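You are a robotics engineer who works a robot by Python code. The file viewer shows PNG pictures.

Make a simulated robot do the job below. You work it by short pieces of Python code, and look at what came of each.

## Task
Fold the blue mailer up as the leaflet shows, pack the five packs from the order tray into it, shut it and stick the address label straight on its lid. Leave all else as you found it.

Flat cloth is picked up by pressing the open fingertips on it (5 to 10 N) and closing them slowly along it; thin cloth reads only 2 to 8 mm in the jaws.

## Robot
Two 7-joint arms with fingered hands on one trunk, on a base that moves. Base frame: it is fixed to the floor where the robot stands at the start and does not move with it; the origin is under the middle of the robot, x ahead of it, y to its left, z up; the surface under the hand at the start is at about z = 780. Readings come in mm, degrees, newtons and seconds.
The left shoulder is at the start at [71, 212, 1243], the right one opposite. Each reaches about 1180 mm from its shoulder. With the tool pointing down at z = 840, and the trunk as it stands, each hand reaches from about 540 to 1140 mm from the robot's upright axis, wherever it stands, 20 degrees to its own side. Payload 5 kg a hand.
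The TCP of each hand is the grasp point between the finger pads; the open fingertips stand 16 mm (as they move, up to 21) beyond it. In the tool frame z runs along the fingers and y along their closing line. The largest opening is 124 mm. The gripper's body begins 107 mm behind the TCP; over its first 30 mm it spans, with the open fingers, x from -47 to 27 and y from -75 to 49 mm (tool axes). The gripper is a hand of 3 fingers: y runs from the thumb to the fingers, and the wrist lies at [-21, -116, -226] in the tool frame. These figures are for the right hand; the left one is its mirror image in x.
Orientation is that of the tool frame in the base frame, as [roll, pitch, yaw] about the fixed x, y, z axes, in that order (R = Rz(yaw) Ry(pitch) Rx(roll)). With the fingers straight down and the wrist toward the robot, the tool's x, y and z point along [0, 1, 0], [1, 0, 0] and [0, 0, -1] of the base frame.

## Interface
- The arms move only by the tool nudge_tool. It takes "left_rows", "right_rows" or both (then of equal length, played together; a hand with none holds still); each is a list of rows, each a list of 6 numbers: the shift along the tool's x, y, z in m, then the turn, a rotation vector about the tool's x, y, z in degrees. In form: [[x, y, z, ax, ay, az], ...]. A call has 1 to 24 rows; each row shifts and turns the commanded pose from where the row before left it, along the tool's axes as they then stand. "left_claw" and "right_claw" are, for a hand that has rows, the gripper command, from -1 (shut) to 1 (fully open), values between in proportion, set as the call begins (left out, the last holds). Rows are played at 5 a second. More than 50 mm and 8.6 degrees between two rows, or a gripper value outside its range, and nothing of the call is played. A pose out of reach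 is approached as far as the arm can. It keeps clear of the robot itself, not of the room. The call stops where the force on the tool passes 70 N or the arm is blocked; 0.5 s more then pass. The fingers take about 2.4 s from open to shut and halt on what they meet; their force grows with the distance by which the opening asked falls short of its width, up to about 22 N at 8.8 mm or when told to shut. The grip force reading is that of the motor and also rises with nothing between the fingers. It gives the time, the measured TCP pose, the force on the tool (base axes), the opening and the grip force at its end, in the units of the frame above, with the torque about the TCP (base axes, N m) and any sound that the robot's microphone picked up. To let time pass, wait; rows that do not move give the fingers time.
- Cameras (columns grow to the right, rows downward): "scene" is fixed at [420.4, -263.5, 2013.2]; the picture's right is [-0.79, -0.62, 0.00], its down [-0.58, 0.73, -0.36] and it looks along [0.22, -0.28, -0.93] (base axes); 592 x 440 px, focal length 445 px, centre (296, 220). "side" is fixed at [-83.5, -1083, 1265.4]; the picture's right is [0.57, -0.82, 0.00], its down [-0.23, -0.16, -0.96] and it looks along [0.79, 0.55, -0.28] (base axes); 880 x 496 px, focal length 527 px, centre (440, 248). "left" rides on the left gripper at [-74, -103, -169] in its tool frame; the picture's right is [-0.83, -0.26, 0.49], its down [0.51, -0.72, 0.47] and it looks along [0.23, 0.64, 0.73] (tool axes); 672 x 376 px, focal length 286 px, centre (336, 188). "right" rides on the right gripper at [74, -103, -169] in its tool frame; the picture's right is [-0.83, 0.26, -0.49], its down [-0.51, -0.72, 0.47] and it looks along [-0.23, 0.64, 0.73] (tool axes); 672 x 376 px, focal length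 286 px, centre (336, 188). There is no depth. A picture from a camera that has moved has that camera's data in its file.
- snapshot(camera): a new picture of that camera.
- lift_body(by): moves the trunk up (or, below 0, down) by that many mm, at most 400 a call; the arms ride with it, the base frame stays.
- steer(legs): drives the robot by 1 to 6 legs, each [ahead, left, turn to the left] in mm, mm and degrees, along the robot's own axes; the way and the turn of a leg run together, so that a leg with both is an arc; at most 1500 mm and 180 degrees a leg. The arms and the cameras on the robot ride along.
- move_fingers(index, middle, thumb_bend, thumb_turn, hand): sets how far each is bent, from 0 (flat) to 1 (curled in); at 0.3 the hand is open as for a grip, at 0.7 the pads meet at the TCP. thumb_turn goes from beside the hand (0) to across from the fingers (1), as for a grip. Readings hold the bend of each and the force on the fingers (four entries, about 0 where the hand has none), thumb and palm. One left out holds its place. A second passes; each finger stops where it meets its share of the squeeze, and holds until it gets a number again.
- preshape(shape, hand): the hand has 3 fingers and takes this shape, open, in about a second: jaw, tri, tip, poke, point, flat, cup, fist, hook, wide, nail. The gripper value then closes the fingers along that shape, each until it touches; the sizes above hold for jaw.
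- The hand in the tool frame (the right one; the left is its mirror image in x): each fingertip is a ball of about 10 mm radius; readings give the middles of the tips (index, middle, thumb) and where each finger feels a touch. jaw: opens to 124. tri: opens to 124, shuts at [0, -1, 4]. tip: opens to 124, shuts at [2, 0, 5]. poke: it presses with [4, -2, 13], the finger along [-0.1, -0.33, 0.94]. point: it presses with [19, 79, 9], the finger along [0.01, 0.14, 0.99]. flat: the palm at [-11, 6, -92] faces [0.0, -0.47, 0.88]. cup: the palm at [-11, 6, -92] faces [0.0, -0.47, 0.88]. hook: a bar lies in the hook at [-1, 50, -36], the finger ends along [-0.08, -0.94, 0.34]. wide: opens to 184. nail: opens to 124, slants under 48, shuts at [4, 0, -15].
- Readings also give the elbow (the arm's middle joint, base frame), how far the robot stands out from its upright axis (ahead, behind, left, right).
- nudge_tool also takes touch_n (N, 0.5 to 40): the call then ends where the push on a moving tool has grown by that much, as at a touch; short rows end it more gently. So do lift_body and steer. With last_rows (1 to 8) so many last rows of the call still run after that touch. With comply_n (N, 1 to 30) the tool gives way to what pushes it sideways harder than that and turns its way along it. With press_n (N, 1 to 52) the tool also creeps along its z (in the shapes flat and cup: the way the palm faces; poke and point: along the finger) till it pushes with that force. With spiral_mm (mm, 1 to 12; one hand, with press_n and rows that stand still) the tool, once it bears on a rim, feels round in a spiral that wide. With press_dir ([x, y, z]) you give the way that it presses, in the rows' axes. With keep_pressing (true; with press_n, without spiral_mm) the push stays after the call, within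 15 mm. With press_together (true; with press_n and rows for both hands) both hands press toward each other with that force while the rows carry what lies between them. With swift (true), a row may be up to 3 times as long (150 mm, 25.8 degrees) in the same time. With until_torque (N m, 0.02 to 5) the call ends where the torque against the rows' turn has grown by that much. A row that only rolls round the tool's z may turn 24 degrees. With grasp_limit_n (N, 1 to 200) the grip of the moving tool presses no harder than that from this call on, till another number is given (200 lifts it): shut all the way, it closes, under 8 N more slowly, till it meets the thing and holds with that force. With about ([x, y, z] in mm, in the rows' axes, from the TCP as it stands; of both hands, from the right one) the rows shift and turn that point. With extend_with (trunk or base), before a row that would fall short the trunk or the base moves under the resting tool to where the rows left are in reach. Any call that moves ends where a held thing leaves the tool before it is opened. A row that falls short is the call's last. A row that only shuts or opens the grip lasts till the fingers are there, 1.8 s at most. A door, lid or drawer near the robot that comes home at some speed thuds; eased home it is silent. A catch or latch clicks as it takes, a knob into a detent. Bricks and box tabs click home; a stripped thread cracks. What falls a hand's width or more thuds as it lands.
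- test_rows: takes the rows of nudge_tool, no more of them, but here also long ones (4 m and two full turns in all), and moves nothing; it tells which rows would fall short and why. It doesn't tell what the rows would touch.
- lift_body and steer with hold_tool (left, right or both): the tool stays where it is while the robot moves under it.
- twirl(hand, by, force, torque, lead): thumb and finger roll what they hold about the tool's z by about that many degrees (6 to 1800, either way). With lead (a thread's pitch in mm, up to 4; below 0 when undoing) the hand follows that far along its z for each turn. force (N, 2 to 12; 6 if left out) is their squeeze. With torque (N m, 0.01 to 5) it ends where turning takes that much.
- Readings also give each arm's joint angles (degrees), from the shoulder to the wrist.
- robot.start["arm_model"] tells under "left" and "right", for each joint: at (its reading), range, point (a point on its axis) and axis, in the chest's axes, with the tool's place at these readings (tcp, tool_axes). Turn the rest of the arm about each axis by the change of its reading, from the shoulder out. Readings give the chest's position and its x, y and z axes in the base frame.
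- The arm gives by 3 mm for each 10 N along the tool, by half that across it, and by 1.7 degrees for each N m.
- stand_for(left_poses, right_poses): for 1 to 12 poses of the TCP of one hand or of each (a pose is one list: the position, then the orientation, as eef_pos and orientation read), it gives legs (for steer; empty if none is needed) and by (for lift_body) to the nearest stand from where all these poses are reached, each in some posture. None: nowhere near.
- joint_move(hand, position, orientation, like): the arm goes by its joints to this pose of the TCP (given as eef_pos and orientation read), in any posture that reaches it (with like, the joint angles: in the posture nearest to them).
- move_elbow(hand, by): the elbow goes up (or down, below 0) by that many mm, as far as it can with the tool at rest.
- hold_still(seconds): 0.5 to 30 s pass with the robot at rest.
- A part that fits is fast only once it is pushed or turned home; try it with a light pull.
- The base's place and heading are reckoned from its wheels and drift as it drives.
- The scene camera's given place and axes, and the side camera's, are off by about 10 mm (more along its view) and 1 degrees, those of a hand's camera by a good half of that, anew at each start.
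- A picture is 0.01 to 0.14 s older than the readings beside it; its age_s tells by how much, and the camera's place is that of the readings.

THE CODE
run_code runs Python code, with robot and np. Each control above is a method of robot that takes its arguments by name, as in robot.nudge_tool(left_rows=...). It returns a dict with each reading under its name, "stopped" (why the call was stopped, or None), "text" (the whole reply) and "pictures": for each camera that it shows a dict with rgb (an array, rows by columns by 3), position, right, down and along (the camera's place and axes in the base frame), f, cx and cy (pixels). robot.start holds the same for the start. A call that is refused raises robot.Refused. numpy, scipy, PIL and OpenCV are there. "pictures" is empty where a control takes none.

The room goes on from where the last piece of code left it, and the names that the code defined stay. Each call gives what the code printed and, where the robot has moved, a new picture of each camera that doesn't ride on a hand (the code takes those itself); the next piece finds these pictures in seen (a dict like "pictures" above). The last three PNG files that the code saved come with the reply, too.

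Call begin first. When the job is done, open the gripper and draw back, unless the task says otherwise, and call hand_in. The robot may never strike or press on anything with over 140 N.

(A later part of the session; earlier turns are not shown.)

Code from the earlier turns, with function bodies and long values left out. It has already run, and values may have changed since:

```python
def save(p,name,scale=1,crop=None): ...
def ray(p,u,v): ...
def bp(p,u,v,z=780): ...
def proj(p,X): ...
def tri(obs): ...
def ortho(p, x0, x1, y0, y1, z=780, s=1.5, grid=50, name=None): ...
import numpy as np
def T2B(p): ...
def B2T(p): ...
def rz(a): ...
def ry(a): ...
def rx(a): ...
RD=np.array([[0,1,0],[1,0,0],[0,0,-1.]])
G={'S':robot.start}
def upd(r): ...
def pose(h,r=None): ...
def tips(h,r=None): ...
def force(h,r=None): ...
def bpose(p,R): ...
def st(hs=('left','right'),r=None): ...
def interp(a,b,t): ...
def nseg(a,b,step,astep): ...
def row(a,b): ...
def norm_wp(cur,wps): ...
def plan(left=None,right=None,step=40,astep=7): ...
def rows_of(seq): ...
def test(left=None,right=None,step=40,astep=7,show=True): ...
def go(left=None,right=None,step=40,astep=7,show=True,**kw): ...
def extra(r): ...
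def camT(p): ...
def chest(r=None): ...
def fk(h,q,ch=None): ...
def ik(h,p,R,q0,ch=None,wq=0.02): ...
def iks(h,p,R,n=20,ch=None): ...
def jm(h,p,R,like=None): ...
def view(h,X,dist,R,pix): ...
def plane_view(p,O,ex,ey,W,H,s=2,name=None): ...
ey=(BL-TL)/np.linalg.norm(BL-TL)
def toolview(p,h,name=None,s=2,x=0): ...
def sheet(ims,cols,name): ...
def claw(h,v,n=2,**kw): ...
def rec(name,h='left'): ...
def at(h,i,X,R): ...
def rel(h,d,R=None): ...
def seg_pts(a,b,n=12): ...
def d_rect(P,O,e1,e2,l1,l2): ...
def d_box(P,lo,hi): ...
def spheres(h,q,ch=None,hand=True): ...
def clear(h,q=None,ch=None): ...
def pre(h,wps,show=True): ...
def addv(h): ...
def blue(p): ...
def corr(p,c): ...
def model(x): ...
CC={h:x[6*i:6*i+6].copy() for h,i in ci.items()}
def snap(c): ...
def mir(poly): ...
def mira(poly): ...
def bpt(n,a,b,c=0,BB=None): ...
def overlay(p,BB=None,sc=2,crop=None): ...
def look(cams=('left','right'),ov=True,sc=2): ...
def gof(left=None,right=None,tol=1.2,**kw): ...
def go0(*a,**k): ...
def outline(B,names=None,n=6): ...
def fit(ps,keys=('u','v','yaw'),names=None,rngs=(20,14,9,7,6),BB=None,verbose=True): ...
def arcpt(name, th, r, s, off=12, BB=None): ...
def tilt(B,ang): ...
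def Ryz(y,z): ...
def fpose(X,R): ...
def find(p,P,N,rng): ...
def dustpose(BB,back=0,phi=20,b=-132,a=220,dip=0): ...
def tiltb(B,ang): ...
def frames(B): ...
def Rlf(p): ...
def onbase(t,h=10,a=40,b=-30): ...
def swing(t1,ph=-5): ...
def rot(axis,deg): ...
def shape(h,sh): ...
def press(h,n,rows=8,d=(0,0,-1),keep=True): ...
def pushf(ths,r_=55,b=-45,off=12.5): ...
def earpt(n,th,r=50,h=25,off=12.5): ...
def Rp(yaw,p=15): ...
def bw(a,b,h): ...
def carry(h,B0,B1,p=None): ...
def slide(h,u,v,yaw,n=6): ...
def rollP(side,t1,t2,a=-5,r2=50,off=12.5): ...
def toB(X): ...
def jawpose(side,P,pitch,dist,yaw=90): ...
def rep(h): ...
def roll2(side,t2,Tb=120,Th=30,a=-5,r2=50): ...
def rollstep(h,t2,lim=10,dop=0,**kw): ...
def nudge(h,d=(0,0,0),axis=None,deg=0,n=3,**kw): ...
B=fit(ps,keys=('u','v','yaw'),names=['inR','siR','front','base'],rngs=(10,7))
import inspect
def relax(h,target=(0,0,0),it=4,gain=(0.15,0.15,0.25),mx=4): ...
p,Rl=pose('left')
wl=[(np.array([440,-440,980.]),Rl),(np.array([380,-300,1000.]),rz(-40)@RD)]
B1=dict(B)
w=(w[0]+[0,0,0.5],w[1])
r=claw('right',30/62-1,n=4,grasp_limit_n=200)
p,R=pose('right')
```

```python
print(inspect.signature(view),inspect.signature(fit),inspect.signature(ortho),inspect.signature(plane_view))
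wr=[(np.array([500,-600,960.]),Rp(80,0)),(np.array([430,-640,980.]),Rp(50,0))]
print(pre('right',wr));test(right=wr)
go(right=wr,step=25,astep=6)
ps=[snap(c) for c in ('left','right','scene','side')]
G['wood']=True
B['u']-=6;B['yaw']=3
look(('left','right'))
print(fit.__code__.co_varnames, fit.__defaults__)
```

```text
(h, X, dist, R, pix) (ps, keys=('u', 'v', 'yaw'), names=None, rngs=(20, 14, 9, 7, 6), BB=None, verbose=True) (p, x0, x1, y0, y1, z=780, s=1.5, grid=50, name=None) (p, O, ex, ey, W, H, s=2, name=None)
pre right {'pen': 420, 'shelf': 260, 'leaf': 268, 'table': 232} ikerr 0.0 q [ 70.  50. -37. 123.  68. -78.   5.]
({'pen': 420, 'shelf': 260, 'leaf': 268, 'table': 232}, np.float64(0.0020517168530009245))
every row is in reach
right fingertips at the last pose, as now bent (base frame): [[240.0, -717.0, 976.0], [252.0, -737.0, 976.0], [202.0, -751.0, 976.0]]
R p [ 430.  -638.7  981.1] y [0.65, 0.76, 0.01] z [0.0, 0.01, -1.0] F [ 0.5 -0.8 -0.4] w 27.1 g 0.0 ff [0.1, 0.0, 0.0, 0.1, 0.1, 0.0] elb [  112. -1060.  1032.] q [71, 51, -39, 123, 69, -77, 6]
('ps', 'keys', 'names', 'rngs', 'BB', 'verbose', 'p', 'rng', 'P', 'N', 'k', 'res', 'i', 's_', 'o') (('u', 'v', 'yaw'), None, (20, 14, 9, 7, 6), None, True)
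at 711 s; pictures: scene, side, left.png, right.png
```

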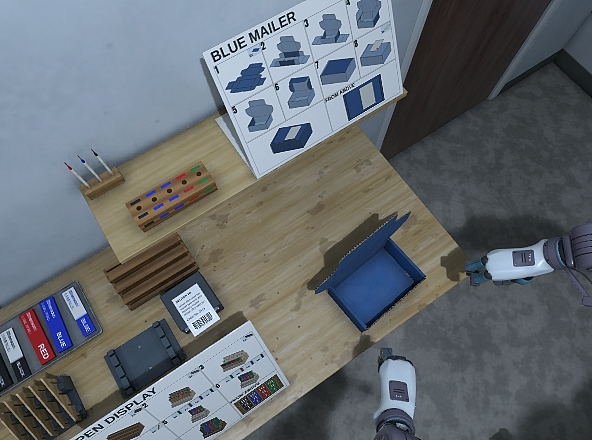

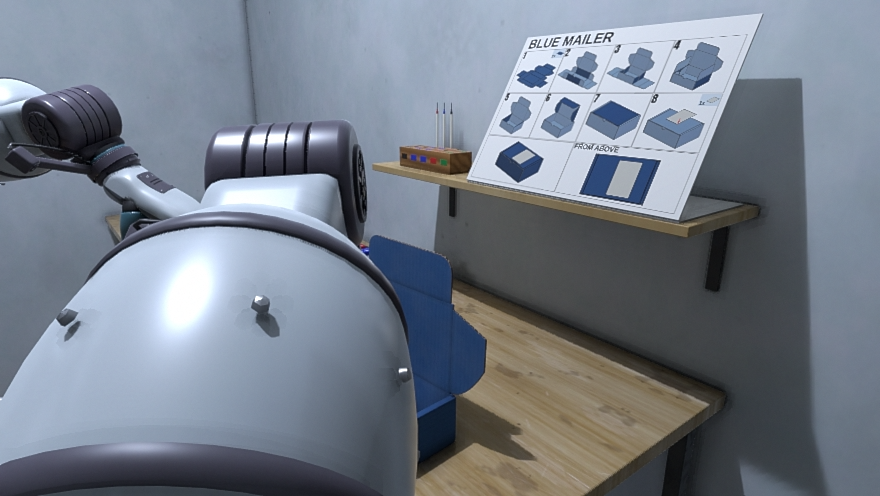

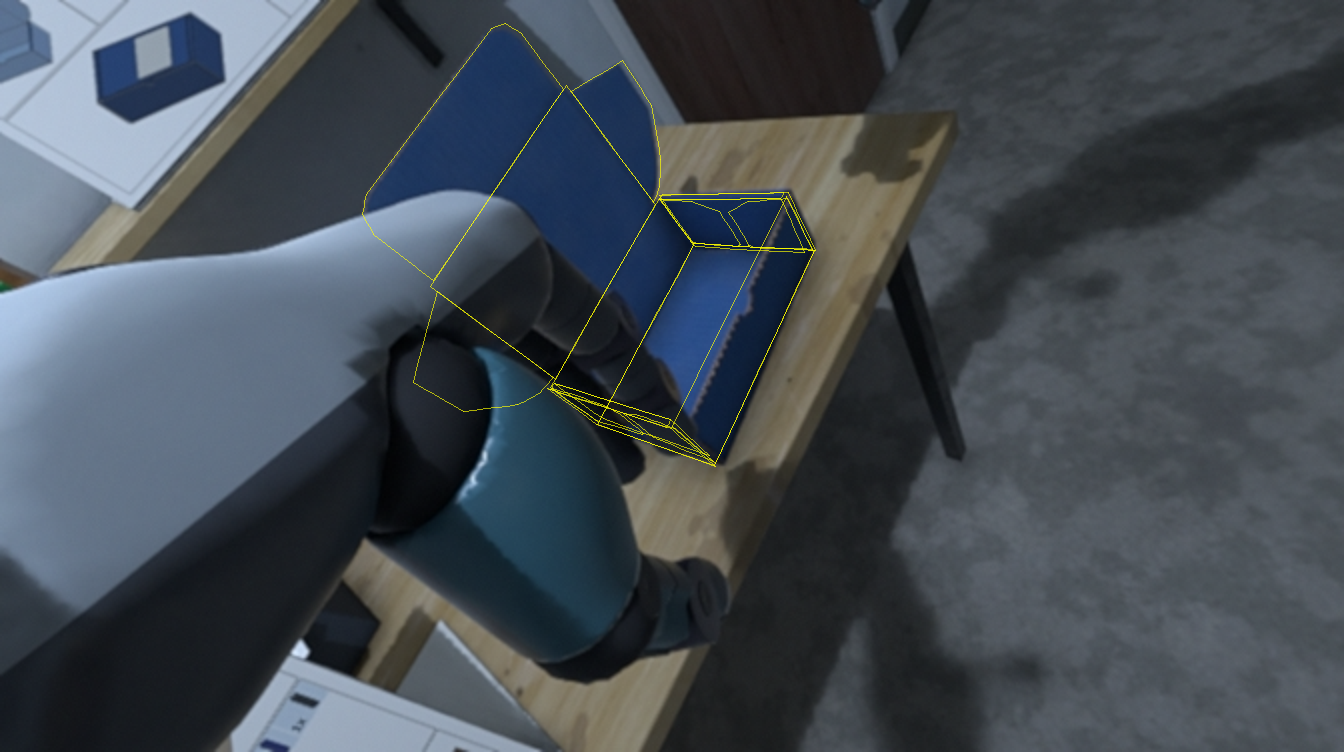

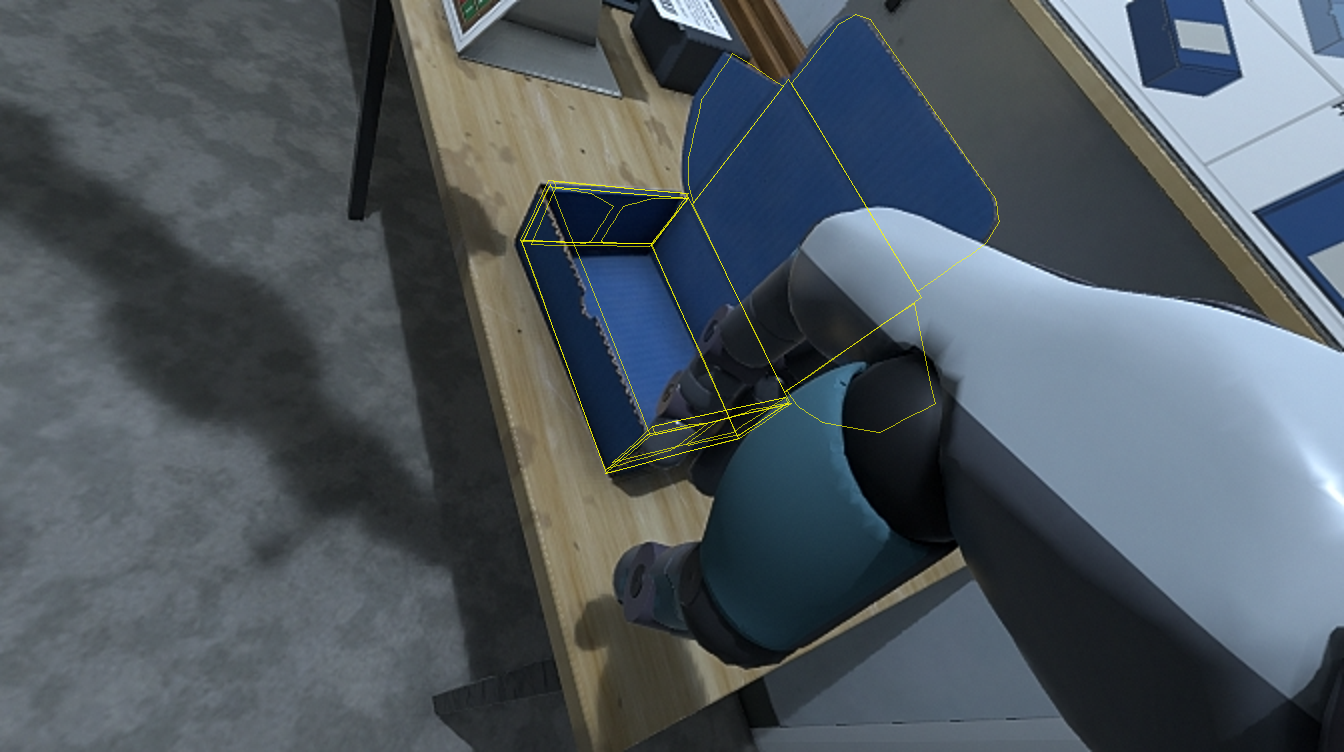

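```python
B.update(u=582,v=-461,yaw=3.5)
p=snap('scene')
ortho(p,440,1120,-200,520,z=800,s=1.8,grid=50,name='o1.png')
overlay(p,False,4,(0,220,300,440)).save('o2.png')
print(list(robot.start['pictures'].keys()))
print(G['S']['text'])
```

```text
['scene', 'right', 'left', 'side']
clock: 710.8
left_eef_pos: [277.3, -397.2, 999.1]
left_orientation: [179.9, 0.1, 32.8]
left_contact_force: [-0.4, 0.0, 0.8]
left_torque: [0.03, -0.01, 0.02]
left_width: 39.4
left_grip_force: 0.2
left_shape: jaw
left_bend: [0.57, 0.57, 0.58, 1.0]
left_finger forces: [0.0, 0.1, 0.0, 0.0, 0.0, 0.0]
left_fingertips: [[-9.4, 29.0, 5.1], [15.3, 29.3, 5.9], [1.5, -30.0, 3.7]]
left_joint angles: [95.3, 69.7, -68.6, 131.8, 71.4, -61.1, 23.3]
left_elbow: [101.8, 133.8, 1183.4]
right_eef_pos: [224.5, -736.5, 981.1]
right_orientation: [179.5, -0.2, 122.7]
right_contact_force: [0.2, -0.9, -0.4]
right_torque: [-0.02, 0.02, 0.02]
right_width: 27.1
right_grip_force: 0.0
right_shape: jaw
right_bend: [0.6, 0.6, 0.61, 1.0]
right_finger forces: [0.1, 0.0, 0.0, 0.1, 0.1, 0.0]
right_fingertips: [[7.7, 23.3, 6.0], [-15.0, 24.5, 5.5], [0.2, -25.4, 4.0]]
right_joint angles: [70.8, 50.9, -38.6, 123.0, 68.9, -76.8, 5.7]
right_elbow: [-202.8, -1046.8, 1032.1]
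right joints allow a turn about the tool's z of: [140.0, -190.0]
trunk travel left (down, up): [-437.0, 126.0]
robot x, y, heading: [-335.4, -413.8, -17.0]
stands out: [699.0, 260.0, 733.0, 663.0]
chest position: [-283.9, -429.1, 1252.5]
chest axes: [[0.854, -0.2588, -0.4513], [0.2899, 0.9571, -0.0002], [0.432, -0.1307, 0.8924]]
at 711 s; pictures: o1.png, o2.png
```

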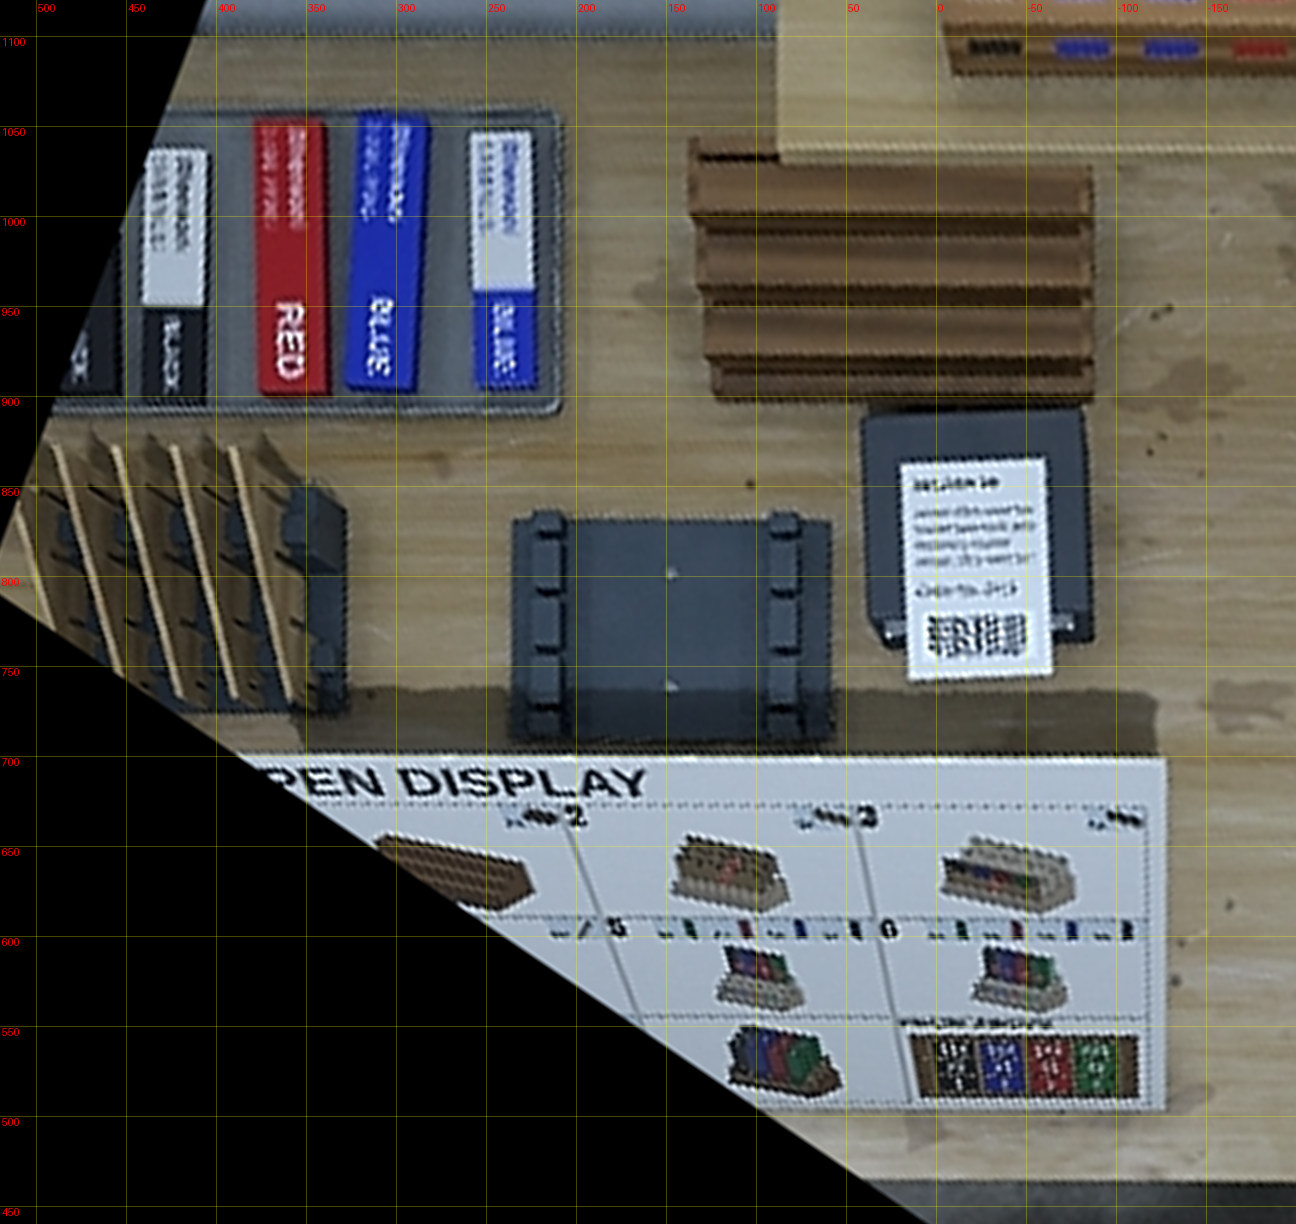

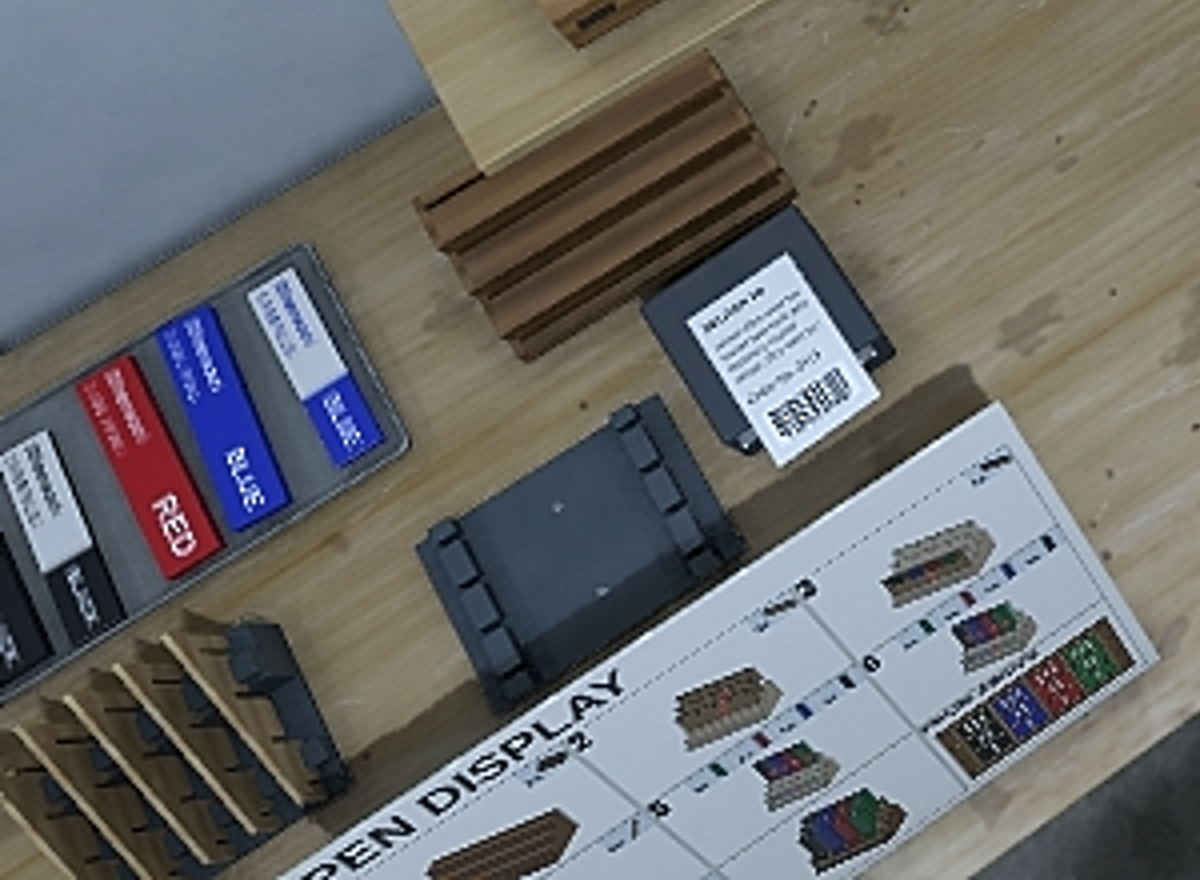

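```python
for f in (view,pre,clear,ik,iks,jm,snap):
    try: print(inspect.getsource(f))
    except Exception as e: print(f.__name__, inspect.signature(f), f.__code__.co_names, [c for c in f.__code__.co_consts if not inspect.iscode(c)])
print(CC)
```

```text
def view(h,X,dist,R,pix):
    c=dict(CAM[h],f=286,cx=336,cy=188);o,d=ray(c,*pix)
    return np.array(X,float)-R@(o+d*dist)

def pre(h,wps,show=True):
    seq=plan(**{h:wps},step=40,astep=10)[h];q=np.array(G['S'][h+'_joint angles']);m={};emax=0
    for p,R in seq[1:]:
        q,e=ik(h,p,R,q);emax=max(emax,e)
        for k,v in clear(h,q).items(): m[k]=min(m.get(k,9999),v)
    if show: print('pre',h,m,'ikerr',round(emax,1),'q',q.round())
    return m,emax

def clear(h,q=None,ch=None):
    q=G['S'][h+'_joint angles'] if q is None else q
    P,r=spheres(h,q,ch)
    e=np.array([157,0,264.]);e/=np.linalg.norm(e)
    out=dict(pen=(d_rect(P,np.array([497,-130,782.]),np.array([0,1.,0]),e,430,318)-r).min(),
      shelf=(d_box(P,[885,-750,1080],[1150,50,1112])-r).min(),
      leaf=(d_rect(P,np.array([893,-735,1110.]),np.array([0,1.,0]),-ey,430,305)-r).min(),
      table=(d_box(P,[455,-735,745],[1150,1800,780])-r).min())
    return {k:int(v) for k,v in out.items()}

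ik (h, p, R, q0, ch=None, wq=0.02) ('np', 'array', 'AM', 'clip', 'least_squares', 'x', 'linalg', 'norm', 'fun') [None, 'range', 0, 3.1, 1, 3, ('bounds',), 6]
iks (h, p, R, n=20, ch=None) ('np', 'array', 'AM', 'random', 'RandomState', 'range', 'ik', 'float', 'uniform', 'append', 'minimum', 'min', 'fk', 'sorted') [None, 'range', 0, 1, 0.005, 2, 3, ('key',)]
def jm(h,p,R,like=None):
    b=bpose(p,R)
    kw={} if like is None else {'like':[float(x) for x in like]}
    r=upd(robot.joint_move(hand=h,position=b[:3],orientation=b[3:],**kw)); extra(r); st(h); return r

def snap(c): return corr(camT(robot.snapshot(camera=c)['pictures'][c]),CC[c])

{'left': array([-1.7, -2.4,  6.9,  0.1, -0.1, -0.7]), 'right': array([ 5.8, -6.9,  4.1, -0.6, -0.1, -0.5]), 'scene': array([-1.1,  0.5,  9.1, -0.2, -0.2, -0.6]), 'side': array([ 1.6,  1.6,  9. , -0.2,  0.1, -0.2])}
at 711 s; pictures: none, as the robot has not moved
```

```python
wl=[(np.array([380,-230,1120.]),rz(0)@RD)]
wr=[(np.array([380,-720,1100.]),rz(10)@RD)]
print(pre('left',wl),pre('right',wr));test(left=wl,right=wr)
go(left=wl,right=wr,step=30,astep=7)
r=upd(robot.lift_body(by=100));extra(r);st('left');st('right')
print(G['S']['chest position'],G['S']['chest axes'],G['S']['stands out'])
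look(('left',),ov=False)
```

```text
pre left {'pen': 280, 'shelf': 466, 'leaf': 475, 'table': 325} ikerr 0.0 q [106.  71. -62. 136.  68. -88.  61.]
pre right {'pen': 549, 'shelf': 429, 'leaf': 437, 'table': 307} ikerr 0.0 q [ 78.  58. -31. 136.  62. -98.  48.]
({'pen': 280, 'shelf': 466, 'leaf': 475, 'table': 325}, np.float64(0.0014564135370291008)) ({'pen': 549, 'shelf': 429, 'leaf': 437, 'table': 307}, np.float64(0.0017067087985717635))
every row is in reach
left fingertips at the last pose, as now bent (base frame): [[320.0, -349.0, 1117.0], [327.0, -325.0, 1117.0], [266.0, -323.0, 1117.0]]
right fingertips at the last pose, as now bent (base frame): [[178.0, -795.0, 1095.0], [175.0, -818.0, 1095.0], [127.0, -797.0, 1096.0]]
  off target left 3.3 0.3
L p [ 379.4 -232.  1122.6] y [1.0, 0.01, 0.0] z [0.0, 0.0, -1.0] F [-0.5  0.3 -0.7] w 39.4 g 0.0 ff [0.0, 0.0, 0.0, 0.0, 0.0, 0.0] elb [  54.  162. 1226.] q [108, 71, -62, 136, 68, -88, 62]
R p [ 380.7 -720.4 1098.9] y [0.98, 0.18, -0.0] z [-0.0, -0.01, -1.0] F [ 0.2 -0.1  1.2] w 27.1 g 0.0 ff [0.0, 0.0, 0.0, 0.0, 0.0, 0.0] elb [  101. -1103.  1099.] q [79, 59, -32, 136, 62, -98, 48]
L p [ 379.3 -231.4 1219.6] y [1.0, 0.0, -0.0] z [0.0, -0.0, -1.0] F [0.4 0.3 0.8] w 39.4 g 0.1 ff [0.0, 0.0, 0.0, 0.1, 0.0, 0.0] elb [  55.  130. 1257.] q [73, 62, -42, 130, 61, -95, 54]
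R p [ 381.7 -719.6 1198.1] y [0.98, 0.18, -0.0] z [-0.0, -0.0, -1.0] F [ 0.4 -1.   0.5] w 27.1 g 0.0 ff [0.0, 0.0, 0.1, 0.0, 0.0, 0.0] elb [   74. -1083.  1191.] q [64, 54, -32, 130, 58, -97, 44]
[-329.1, -415.5, 1358.5] [[0.9325, -0.2826, -0.225], [0.29, 0.957, -0.0001], [0.2154, -0.0652, 0.9744]] [658.0, 260.0, 715.0, 685.0]
at 714 s; pictures: scene, side, left.png
```

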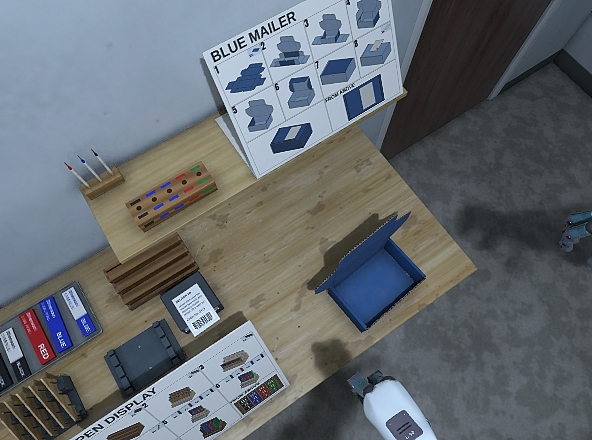

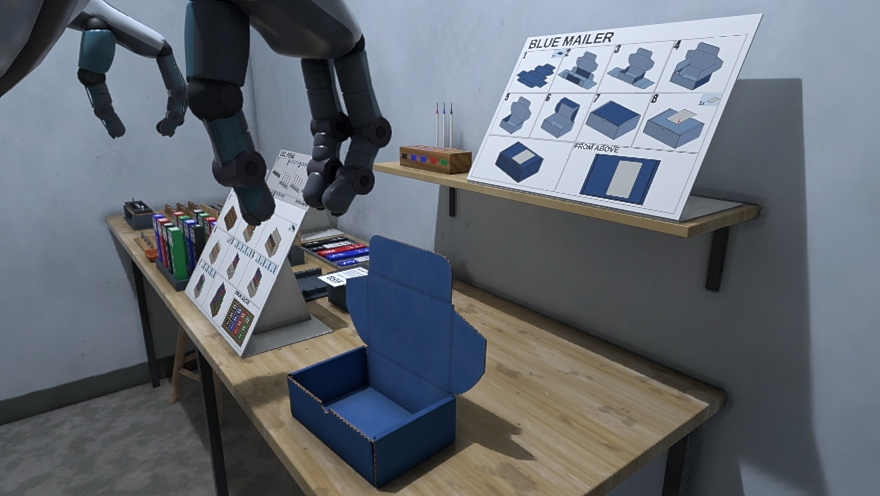

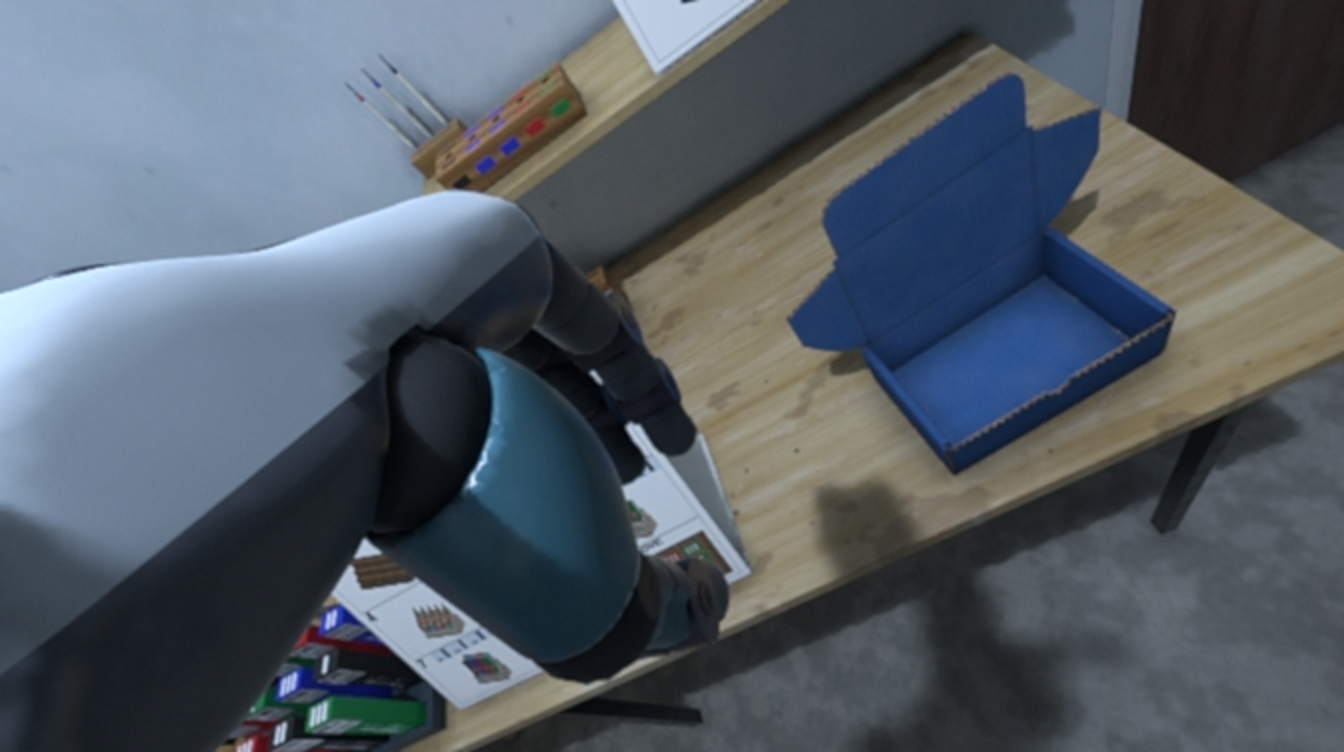

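```python
def base():
    x,y,hd=G['S']['robot x, y, heading'];q=B2T([x,y,0]) if callable(B2T) else B2T@np.array([x,y,0]);return np.array([q[0],q[1],hd+17])
print(base())
r=upd(robot.steer(legs=[[100,750,0]]));extra(r);print(r['stopped'],base());st('left');st('right')
look(('left','right'),ov=False)
```

```text
[-199.8 -493.8    0. ]
None [-109.6  250.8    0. ]
L p [ 468.5  515.9 1220.5] y [1.0, 0.0, 0.0] z [0.0, -0.0, -1.0] F [ 1.2 -0.1 -0.1] w 39.4 g 0.0 ff [0.1, 0.1, 0.0, 0.0, 0.0, 0.0] elb [ 142.  875. 1256.] q [74, 62, -42, 130, 61, -95, 54]
R p [ 469.8   26.9 1200.3] y [0.98, 0.18, 0.0] z [0.0, -0.01, -1.0] F [-0.1 -0.3 -0.7] w 27.1 g 0.0 ff [0.1, 0.0, 0.0, 0.0, 0.0, 0.1] elb [ 163. -334. 1193.] q [64, 54, -32, 130, 58, -97, 44]
at 721 s; pictures: scene, side, left.png, right.png
```

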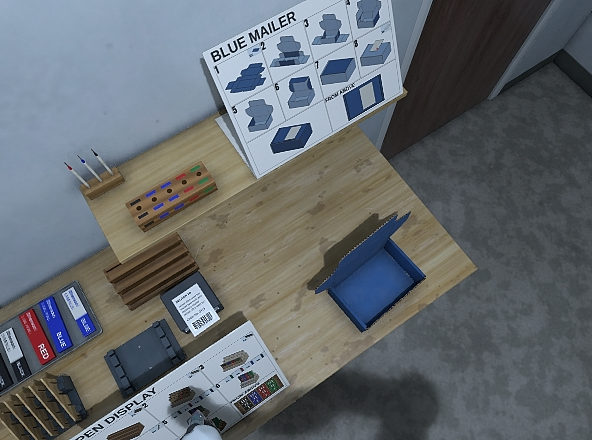

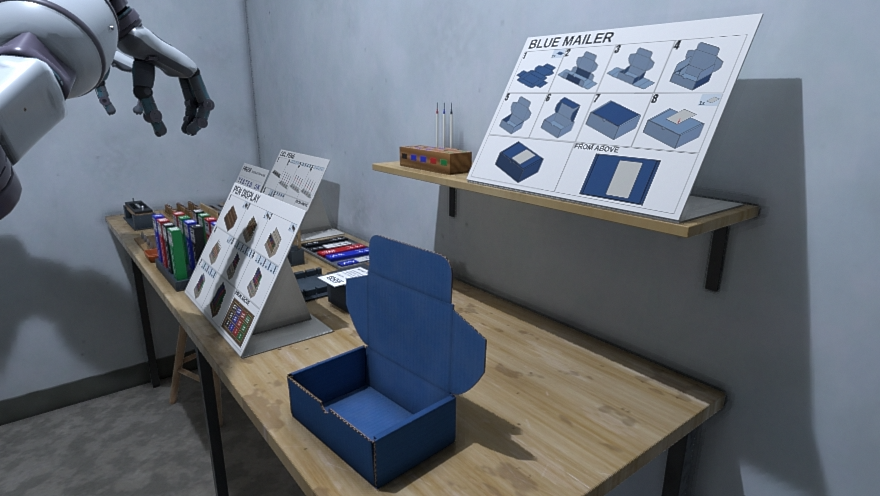

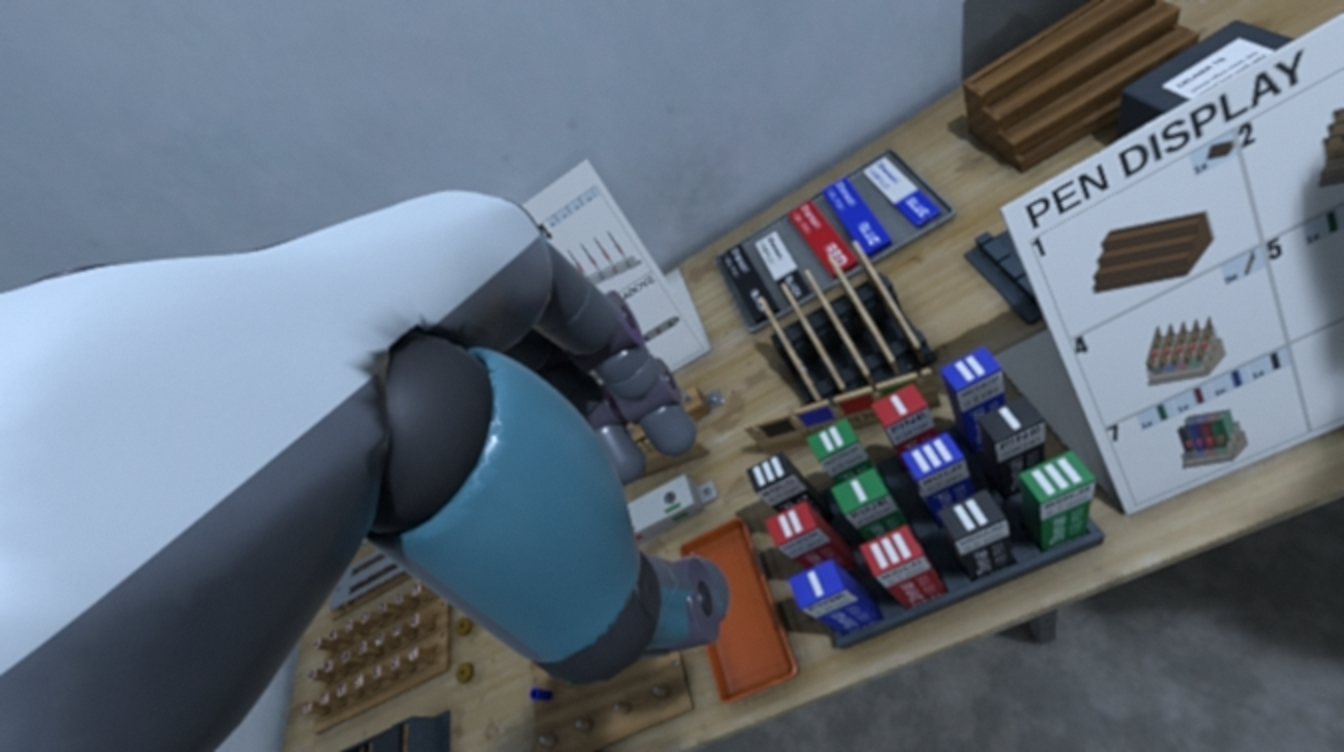

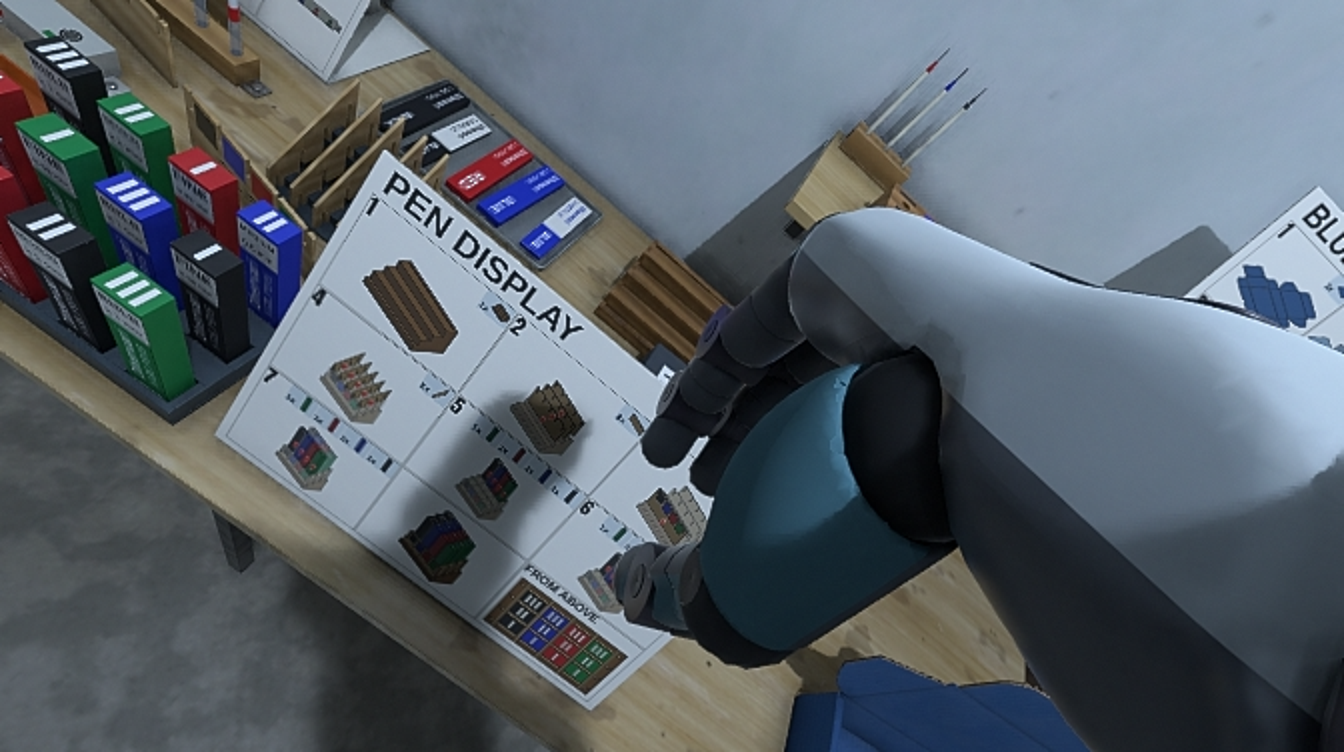

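```python
L,Rr=G['left'],G['right'];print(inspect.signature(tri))
def tri2(*a):
    A=np.zeros((3,3));b=np.zeros(3);rs=[]
    for p,x,y in a:
        o,d=ray(p,x,y);d=d/np.linalg.norm(d);M=np.eye(3)-np.outer(d,d);A+=M;b+=M@o;rs.append((o,M))
    X=np.linalg.solve(A,b);return X.round(1),round(max(np.linalg.norm(M@(X-o)) for o,M in rs),1)
for n,l,r in [('pen TL',(1002,207),(388,150)),('pen BL',(1127,514),(216,436)),('green III top',(1057,478),(128,286)),('blue II top',(971,371),(268,222)),('tray FR',(955,214),(541,269)),('tray BR',(890,150),(603,215)),('gel BR',(710,350),(329,81)),('div1 top',(855,243),(446,155)),('div5 top',(762,300),(359,82))]:
    print(n,tri2((L,l[0]/2,l[1]/2),(Rr,r[0]/2,r[1]/2)))
sc=snap('scene');sd=snap('side')
print('gel TR',tri2((L,586/2,160/2),(sd,329,159)))
print(bp(sc,410/4,220+445/4,790),bp(sc,305/4,220+243/4,790))
```

```text
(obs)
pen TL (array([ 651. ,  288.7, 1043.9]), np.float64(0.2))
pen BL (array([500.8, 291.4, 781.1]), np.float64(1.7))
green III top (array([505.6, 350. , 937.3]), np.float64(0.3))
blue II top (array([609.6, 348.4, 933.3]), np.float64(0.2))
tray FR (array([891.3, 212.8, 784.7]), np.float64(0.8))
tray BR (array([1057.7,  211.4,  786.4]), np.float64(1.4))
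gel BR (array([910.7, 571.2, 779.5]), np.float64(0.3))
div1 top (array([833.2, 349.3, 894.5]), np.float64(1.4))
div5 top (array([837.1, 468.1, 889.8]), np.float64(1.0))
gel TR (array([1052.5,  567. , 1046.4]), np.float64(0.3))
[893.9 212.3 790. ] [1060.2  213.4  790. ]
at 721 s; pictures: none, as the robot has not moved
```

```python
c0=chest();print(c0)
def clear(h,q=None,ch=None):
    q=G['S'][h+'_joint angles'] if q is None else q
    P,r=spheres(h,q,ch)
    e=np.array([157,0,264.]);e/=np.linalg.norm(e);e2=np.array([142,0,266.]);e2/=np.linalg.norm(e2)
    out=dict(pen=(d_rect(P,np.array([497,-130,782.]),np.array([0,1.,0]),e,425,318)-r).min(),
      shelf=(d_box(P,[885,-750,1080],[1150,50,1112])-r).min(),
      leaf=(d_rect(P,np.array([893,-735,1110.]),np.array([0,1.,0]),-ey,430,305)-r).min(),
      table=(d_box(P,[455,-735,745],[1150,1800,780])-r).min(),
      gel=(d_rect(P,np.array([908,565,780.]),np.array([0,1.,0]),e2,430,305)-r).min(),
      up=(d_box(P,[475,315,780],[645,590,942])-r).min(),
      div=(d_box(P,[680,325,780],[850,490,900])-r).min(),
      wall=(1095-P[:,0]-r).min())
    return {k:int(v) for k,v in out.items()}
def shiftch(c,du,dv,dz=0):
    a,b=c
    if np.ndim(a)==1: return (a+[du,dv,dz],b)
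    return (a,b+[du,dv,dz])
def Rpick(tilt,roll=0,yaw=-90): return ry(-tilt)@rz(yaw)@RD@rx(roll)
print(Rpick(20).round(2))
for du,dv in ((150,0),(200,0),(250,0),(200,-100),(250,-100)):
  ch=shiftch(c0,du,dv)
  for tilt in (0,15,30):
    out=[]
    for v in (240,357,472):
        q,e=ik('left',np.array([978,v,800.]),Rpick(tilt),np.array([90,30,-80,60,70,-40,-20.]),ch)
        c=clear('left',q,ch);k=min(c,key=c.get)
        out.append((round(e,1),k,c[k],q.round().astype(int).tolist()))
    print(du,dv,tilt,out)
```

```text
(array([-104.3,  255.5, 1358.2]), array([[ 1. , -0. ,  0.2],
       [ 0. ,  1. ,  0. ],
       [-0.2, -0. ,  1. ]]))
[[ 0.9  0.   0.3]
 [ 0.  -1.   0. ]
 [ 0.3  0.  -0.9]]
150 0 0 [(np.float64(57.8), 'pen', 44, [81, -3, -65, 9, 100, -63, -93]), (np.float64(52.5), 'div', 51, [81, 4, -64, 9, 102, -67, -99]), (np.float64(57.9), 'gel', 38, [81, 11, -64, 9, 103, -71, -104])]
150 0 15 [(np.float64(15.8), 'div', 20, [80, -3, -59, 9, 96, -55, -102]), (np.float64(10.4), 'div', 20, [80, 4, -57, 9, 97, -60, -109]), (np.float64(16.4), 'gel', 30, [80, 11, -56, 9, 99, -64, -115])]
150 0 30 [(np.float64(0.0), 'div', -15, [73, 9, -65, 36, 92, -41, -95]), (np.float64(0.0), 'div', -15, [71, 17, -61, 40, 96, -45, -102]), (np.float64(0.0), 'up', 41, [70, 22, -56, 36, 100, -51, -112])]
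200 0 0 [(np.float64(21.2), 'div', 52, [80, -3, -61, 9, 96, -66, -93]), (np.float64(16.1), 'gel', 43, [80, 4, -59, 9, 97, -71, -98]), (np.float64(21.9), 'gel', -2, [80, 11, -59, 9, 98, -75, -104])]
200 0 15 [(np.float64(0.0), 'div', 20, [74, 9, -67, 37, 94, -53, -85]), (np.float64(0.0), 'div', 20, [73, 18, -64, 40, 97, -57, -91]), (np.float64(0.0), 'gel', 11, [73, 23, -60, 36, 100, -62, -100])]
200 0 30 [(np.float64(0.0), 'div', -15, [72, 18, -74, 54, 88, -36, -80]), (np.float64(0.0), 'div', -15, [69, 26, -68, 57, 93, -40, -90]), (np.float64(0.0), 'div', 41, [66, 31, -60, 54, 99, -46, -102])]
250 0 0 [(np.float64(0.0), 'wall', 30, [75, 7, -66, 32, 96, -66, -79]), (np.float64(0.0), 'wall', 30, [74, 16, -65, 36, 99, -69, -84]), (np.float64(0.0), 'gel', -30, [74, 21, -62, 32, 100, -74, -93])]
250 0 15 [(np.float64(0.0), 'div', 20, [72, 18, -73, 55, 92, -49, -73]), (np.float64(0.0), 'div', 20, [71, 26, -69, 57, 96, -52, -81]), (np.float64(0.0), 'gel', 11, [69, 32, -65, 54, 100, -58, -91])]
250 0 30 [(np.float64(0.0), 'div', -15, [73, 24, -82, 67, 83, -31, -67]), (np.float64(0.0), 'div', -15, [69, 32, -74, 69, 91, -35, -81]), (np.float64(0.0), 'div', 41, [64, 38, -65, 67, 98, -42, -94])]
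200 -100 0 [(np.float64(16.1), 'pen', 48, [80, 3, -60, 9, 97, -71, -98]), (np.float64(20.5), 'gel', 48, [80, 10, -59, 9, 98, -75, -103]), (np.float64(35.4), 'gel', 13, [80, 17, -60, 9, 101, -77, -109])]
200 -100 15 [(np.float64(0.0), 'div', 20, [73, 17, -65, 40, 96, -56, -90]), (np.float64(0.0), 'div', 20, [73, 22, -61, 37, 99, -61, -99]), (np.float64(0.1), 'gel', 12, [75, 23, -56, 23, 101, -69, -113])]
200 -100 30 [(np.float64(0.0), 'div', -15, [69, 25, -69, 57, 93, -40, -89]), (np.float64(0.0), 'div', -15, [66, 31, -61, 55, 98, -45, -100]), (np.float64(0.0), 'up', 36, [65, 34, -54, 47, 103, -53, -113])]
250 -100 0 [(np.float64(0.0), 'wall', 30, [74, 15, -65, 36, 98, -69, -83]), (np.float64(0.0), 'wall', 30, [74, 21, -63, 33, 100, -74, -91]), (np.float64(0.7), 'gel', -29, [79, 18, -57, 10, 98, -81, -109])]
250 -100 15 [(np.float64(0.0), 'div', 20, [71, 25, -70, 57, 95, -52, -80]), (np.float64(0.0), 'div', 20, [69, 31, -65, 55, 100, -57, -90]), (np.float64(0.0), 'gel', 11, [68, 35, -60, 47, 103, -63, -101])]
250 -100 30 [(np.float64(0.0), 'div', -15, [69, 31, -75, 69, 89, -35, -79]), (np.float64(0.0), 'div', -15, [65, 38, -66, 67, 97, -41, -93]), (np.float64(0.0), 'up', 40, [61, 41, -57, 61, 103, -48, -106])]
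at 721 s; pictures: none, as the robot has not moved
```

```python
r=upd(robot.steer(legs=[[250,0,0]]));extra(r);print(r['stopped'],base());st('left');st('right')
print(clear('left'),clear('right'))
wl=[(np.array([800,420,1130.]),Rpick(10,0,-45)),(np.array([930,380,1000.]),Rpick(12))]
pre('left',wl);test(left=wl)
```

```text
None [137.  255.7   0.3]
L p [ 718.5  516.  1222. ] y [1.0, 0.0, 0.0] z [0.0, 0.0, -1.0] F [-0.  -0.2 -0.2] w 39.4 g 0.1 ff [0.0, 0.0, 0.0, 0.0, 0.1, 0.1] elb [ 393.  879. 1257.] q [74, 62, -42, 130, 61, -96, 54]
R p [ 722.6   26.8 1199.3] y [0.98, 0.18, 0.0] z [0.0, -0.0, -1.0] F [ 0.5  0.1 -0.5] w 27.1 g 0.1 ff [0.0, 0.1, 0.0, 0.0, 0.0, 0.1] elb [ 419. -334. 1191.] q [64, 54, -32, 130, 58, -97, 44]
{'pen': 327, 'shelf': 511, 'leaf': 814, 'table': 411, 'gel': 403, 'up': 344, 'div': 397, 'wall': 340} {'pen': 214, 'shelf': 221, 'leaf': 364, 'table': 344, 'gel': 651, 'up': 442, 'div': 475, 'wall': 337}
pre left {'pen': 211, 'shelf': 294, 'leaf': 650, 'table': 293, 'gel': 172, 'up': 175, 'div': 182, 'wall': 125} ikerr 0.0 q [ 72.  35. -54.  80.  87. -71. -62.]
every row is in reach
left fingertips at the last pose, as now bent (base frame): [[985.0, 66.0, 994.0], [1009.0, 59.0, 999.0], [1012.0, 119.0, 997.0]]
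at 724 s; pictures: scene, side
```

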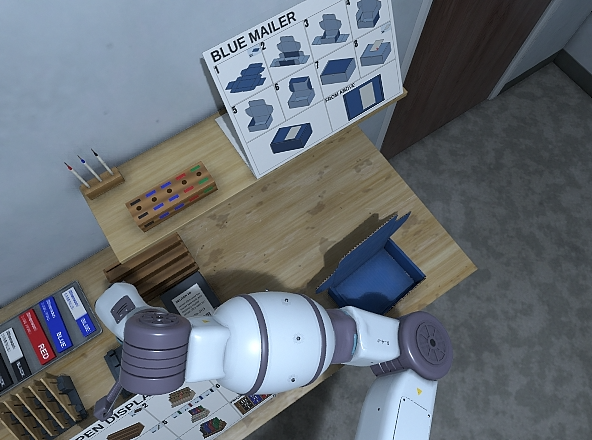

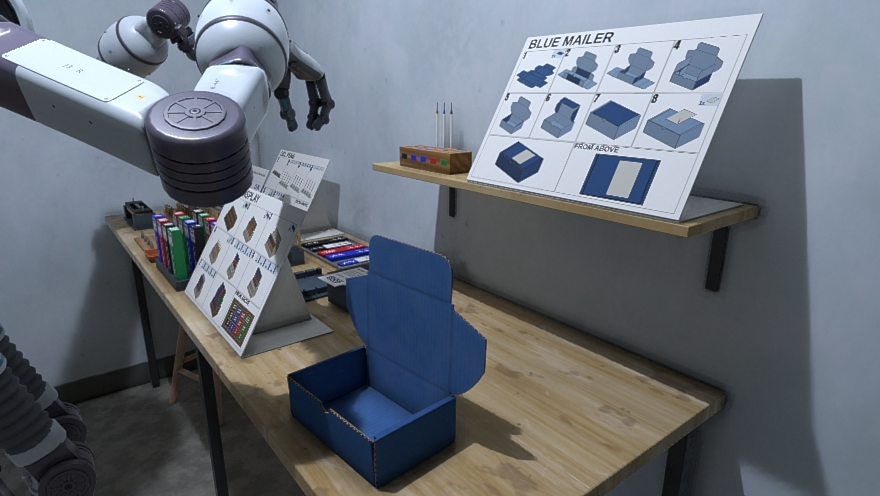

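```python
go(left=wl,step=30,astep=7,left_claw=0.0)
v1=snap('left');overlay(v1,False,2).save('a1.png')
wl=[(np.array([960,470,930.]),Rpick(15))]
pre('left',wl)
go(left=wl,step=20,astep=7)
v2=snap('left');overlay(v2,False,2).save('a2.png')
ortho(v2,870,1090,190,530,z=797,s=3,grid=20,name='o1.png')
```

```text
L p [931.1 379.2 999.7] y [-0.01, -1.0, 0.01] z [0.21, -0.01, -0.98] F [ 0.9 -0.2 -0.4] w 60.8 g 0.1 ff [0.0, 0.0, 0.0, 0.1, 0.1, 0.0] elb [ 528.  718. 1164.] q [72, 35, -55, 80, 88, -71, -62]
pre left {'pen': 252, 'shelf': 324, 'leaf': 680, 'table': 222, 'gel': 88, 'up': 148, 'div': 127, 'wall': 107} ikerr 0.0 q [ 68.  37. -53.  71.  91. -67. -77.]
L p [958.9 471.2 930.6] y [0.0, -1.0, -0.0] z [0.26, 0.0, -0.97] F [-0.   0.4  1.1] w 60.8 g 0.0 ff [0.0, 0.1, 0.1, 0.0, 0.1, 0.0] elb [ 503.  734. 1148.] q [68, 38, -53, 71, 90, -67, -76]
at 728 s; pictures: scene, side, a1.png, a2.png, o1.png
```

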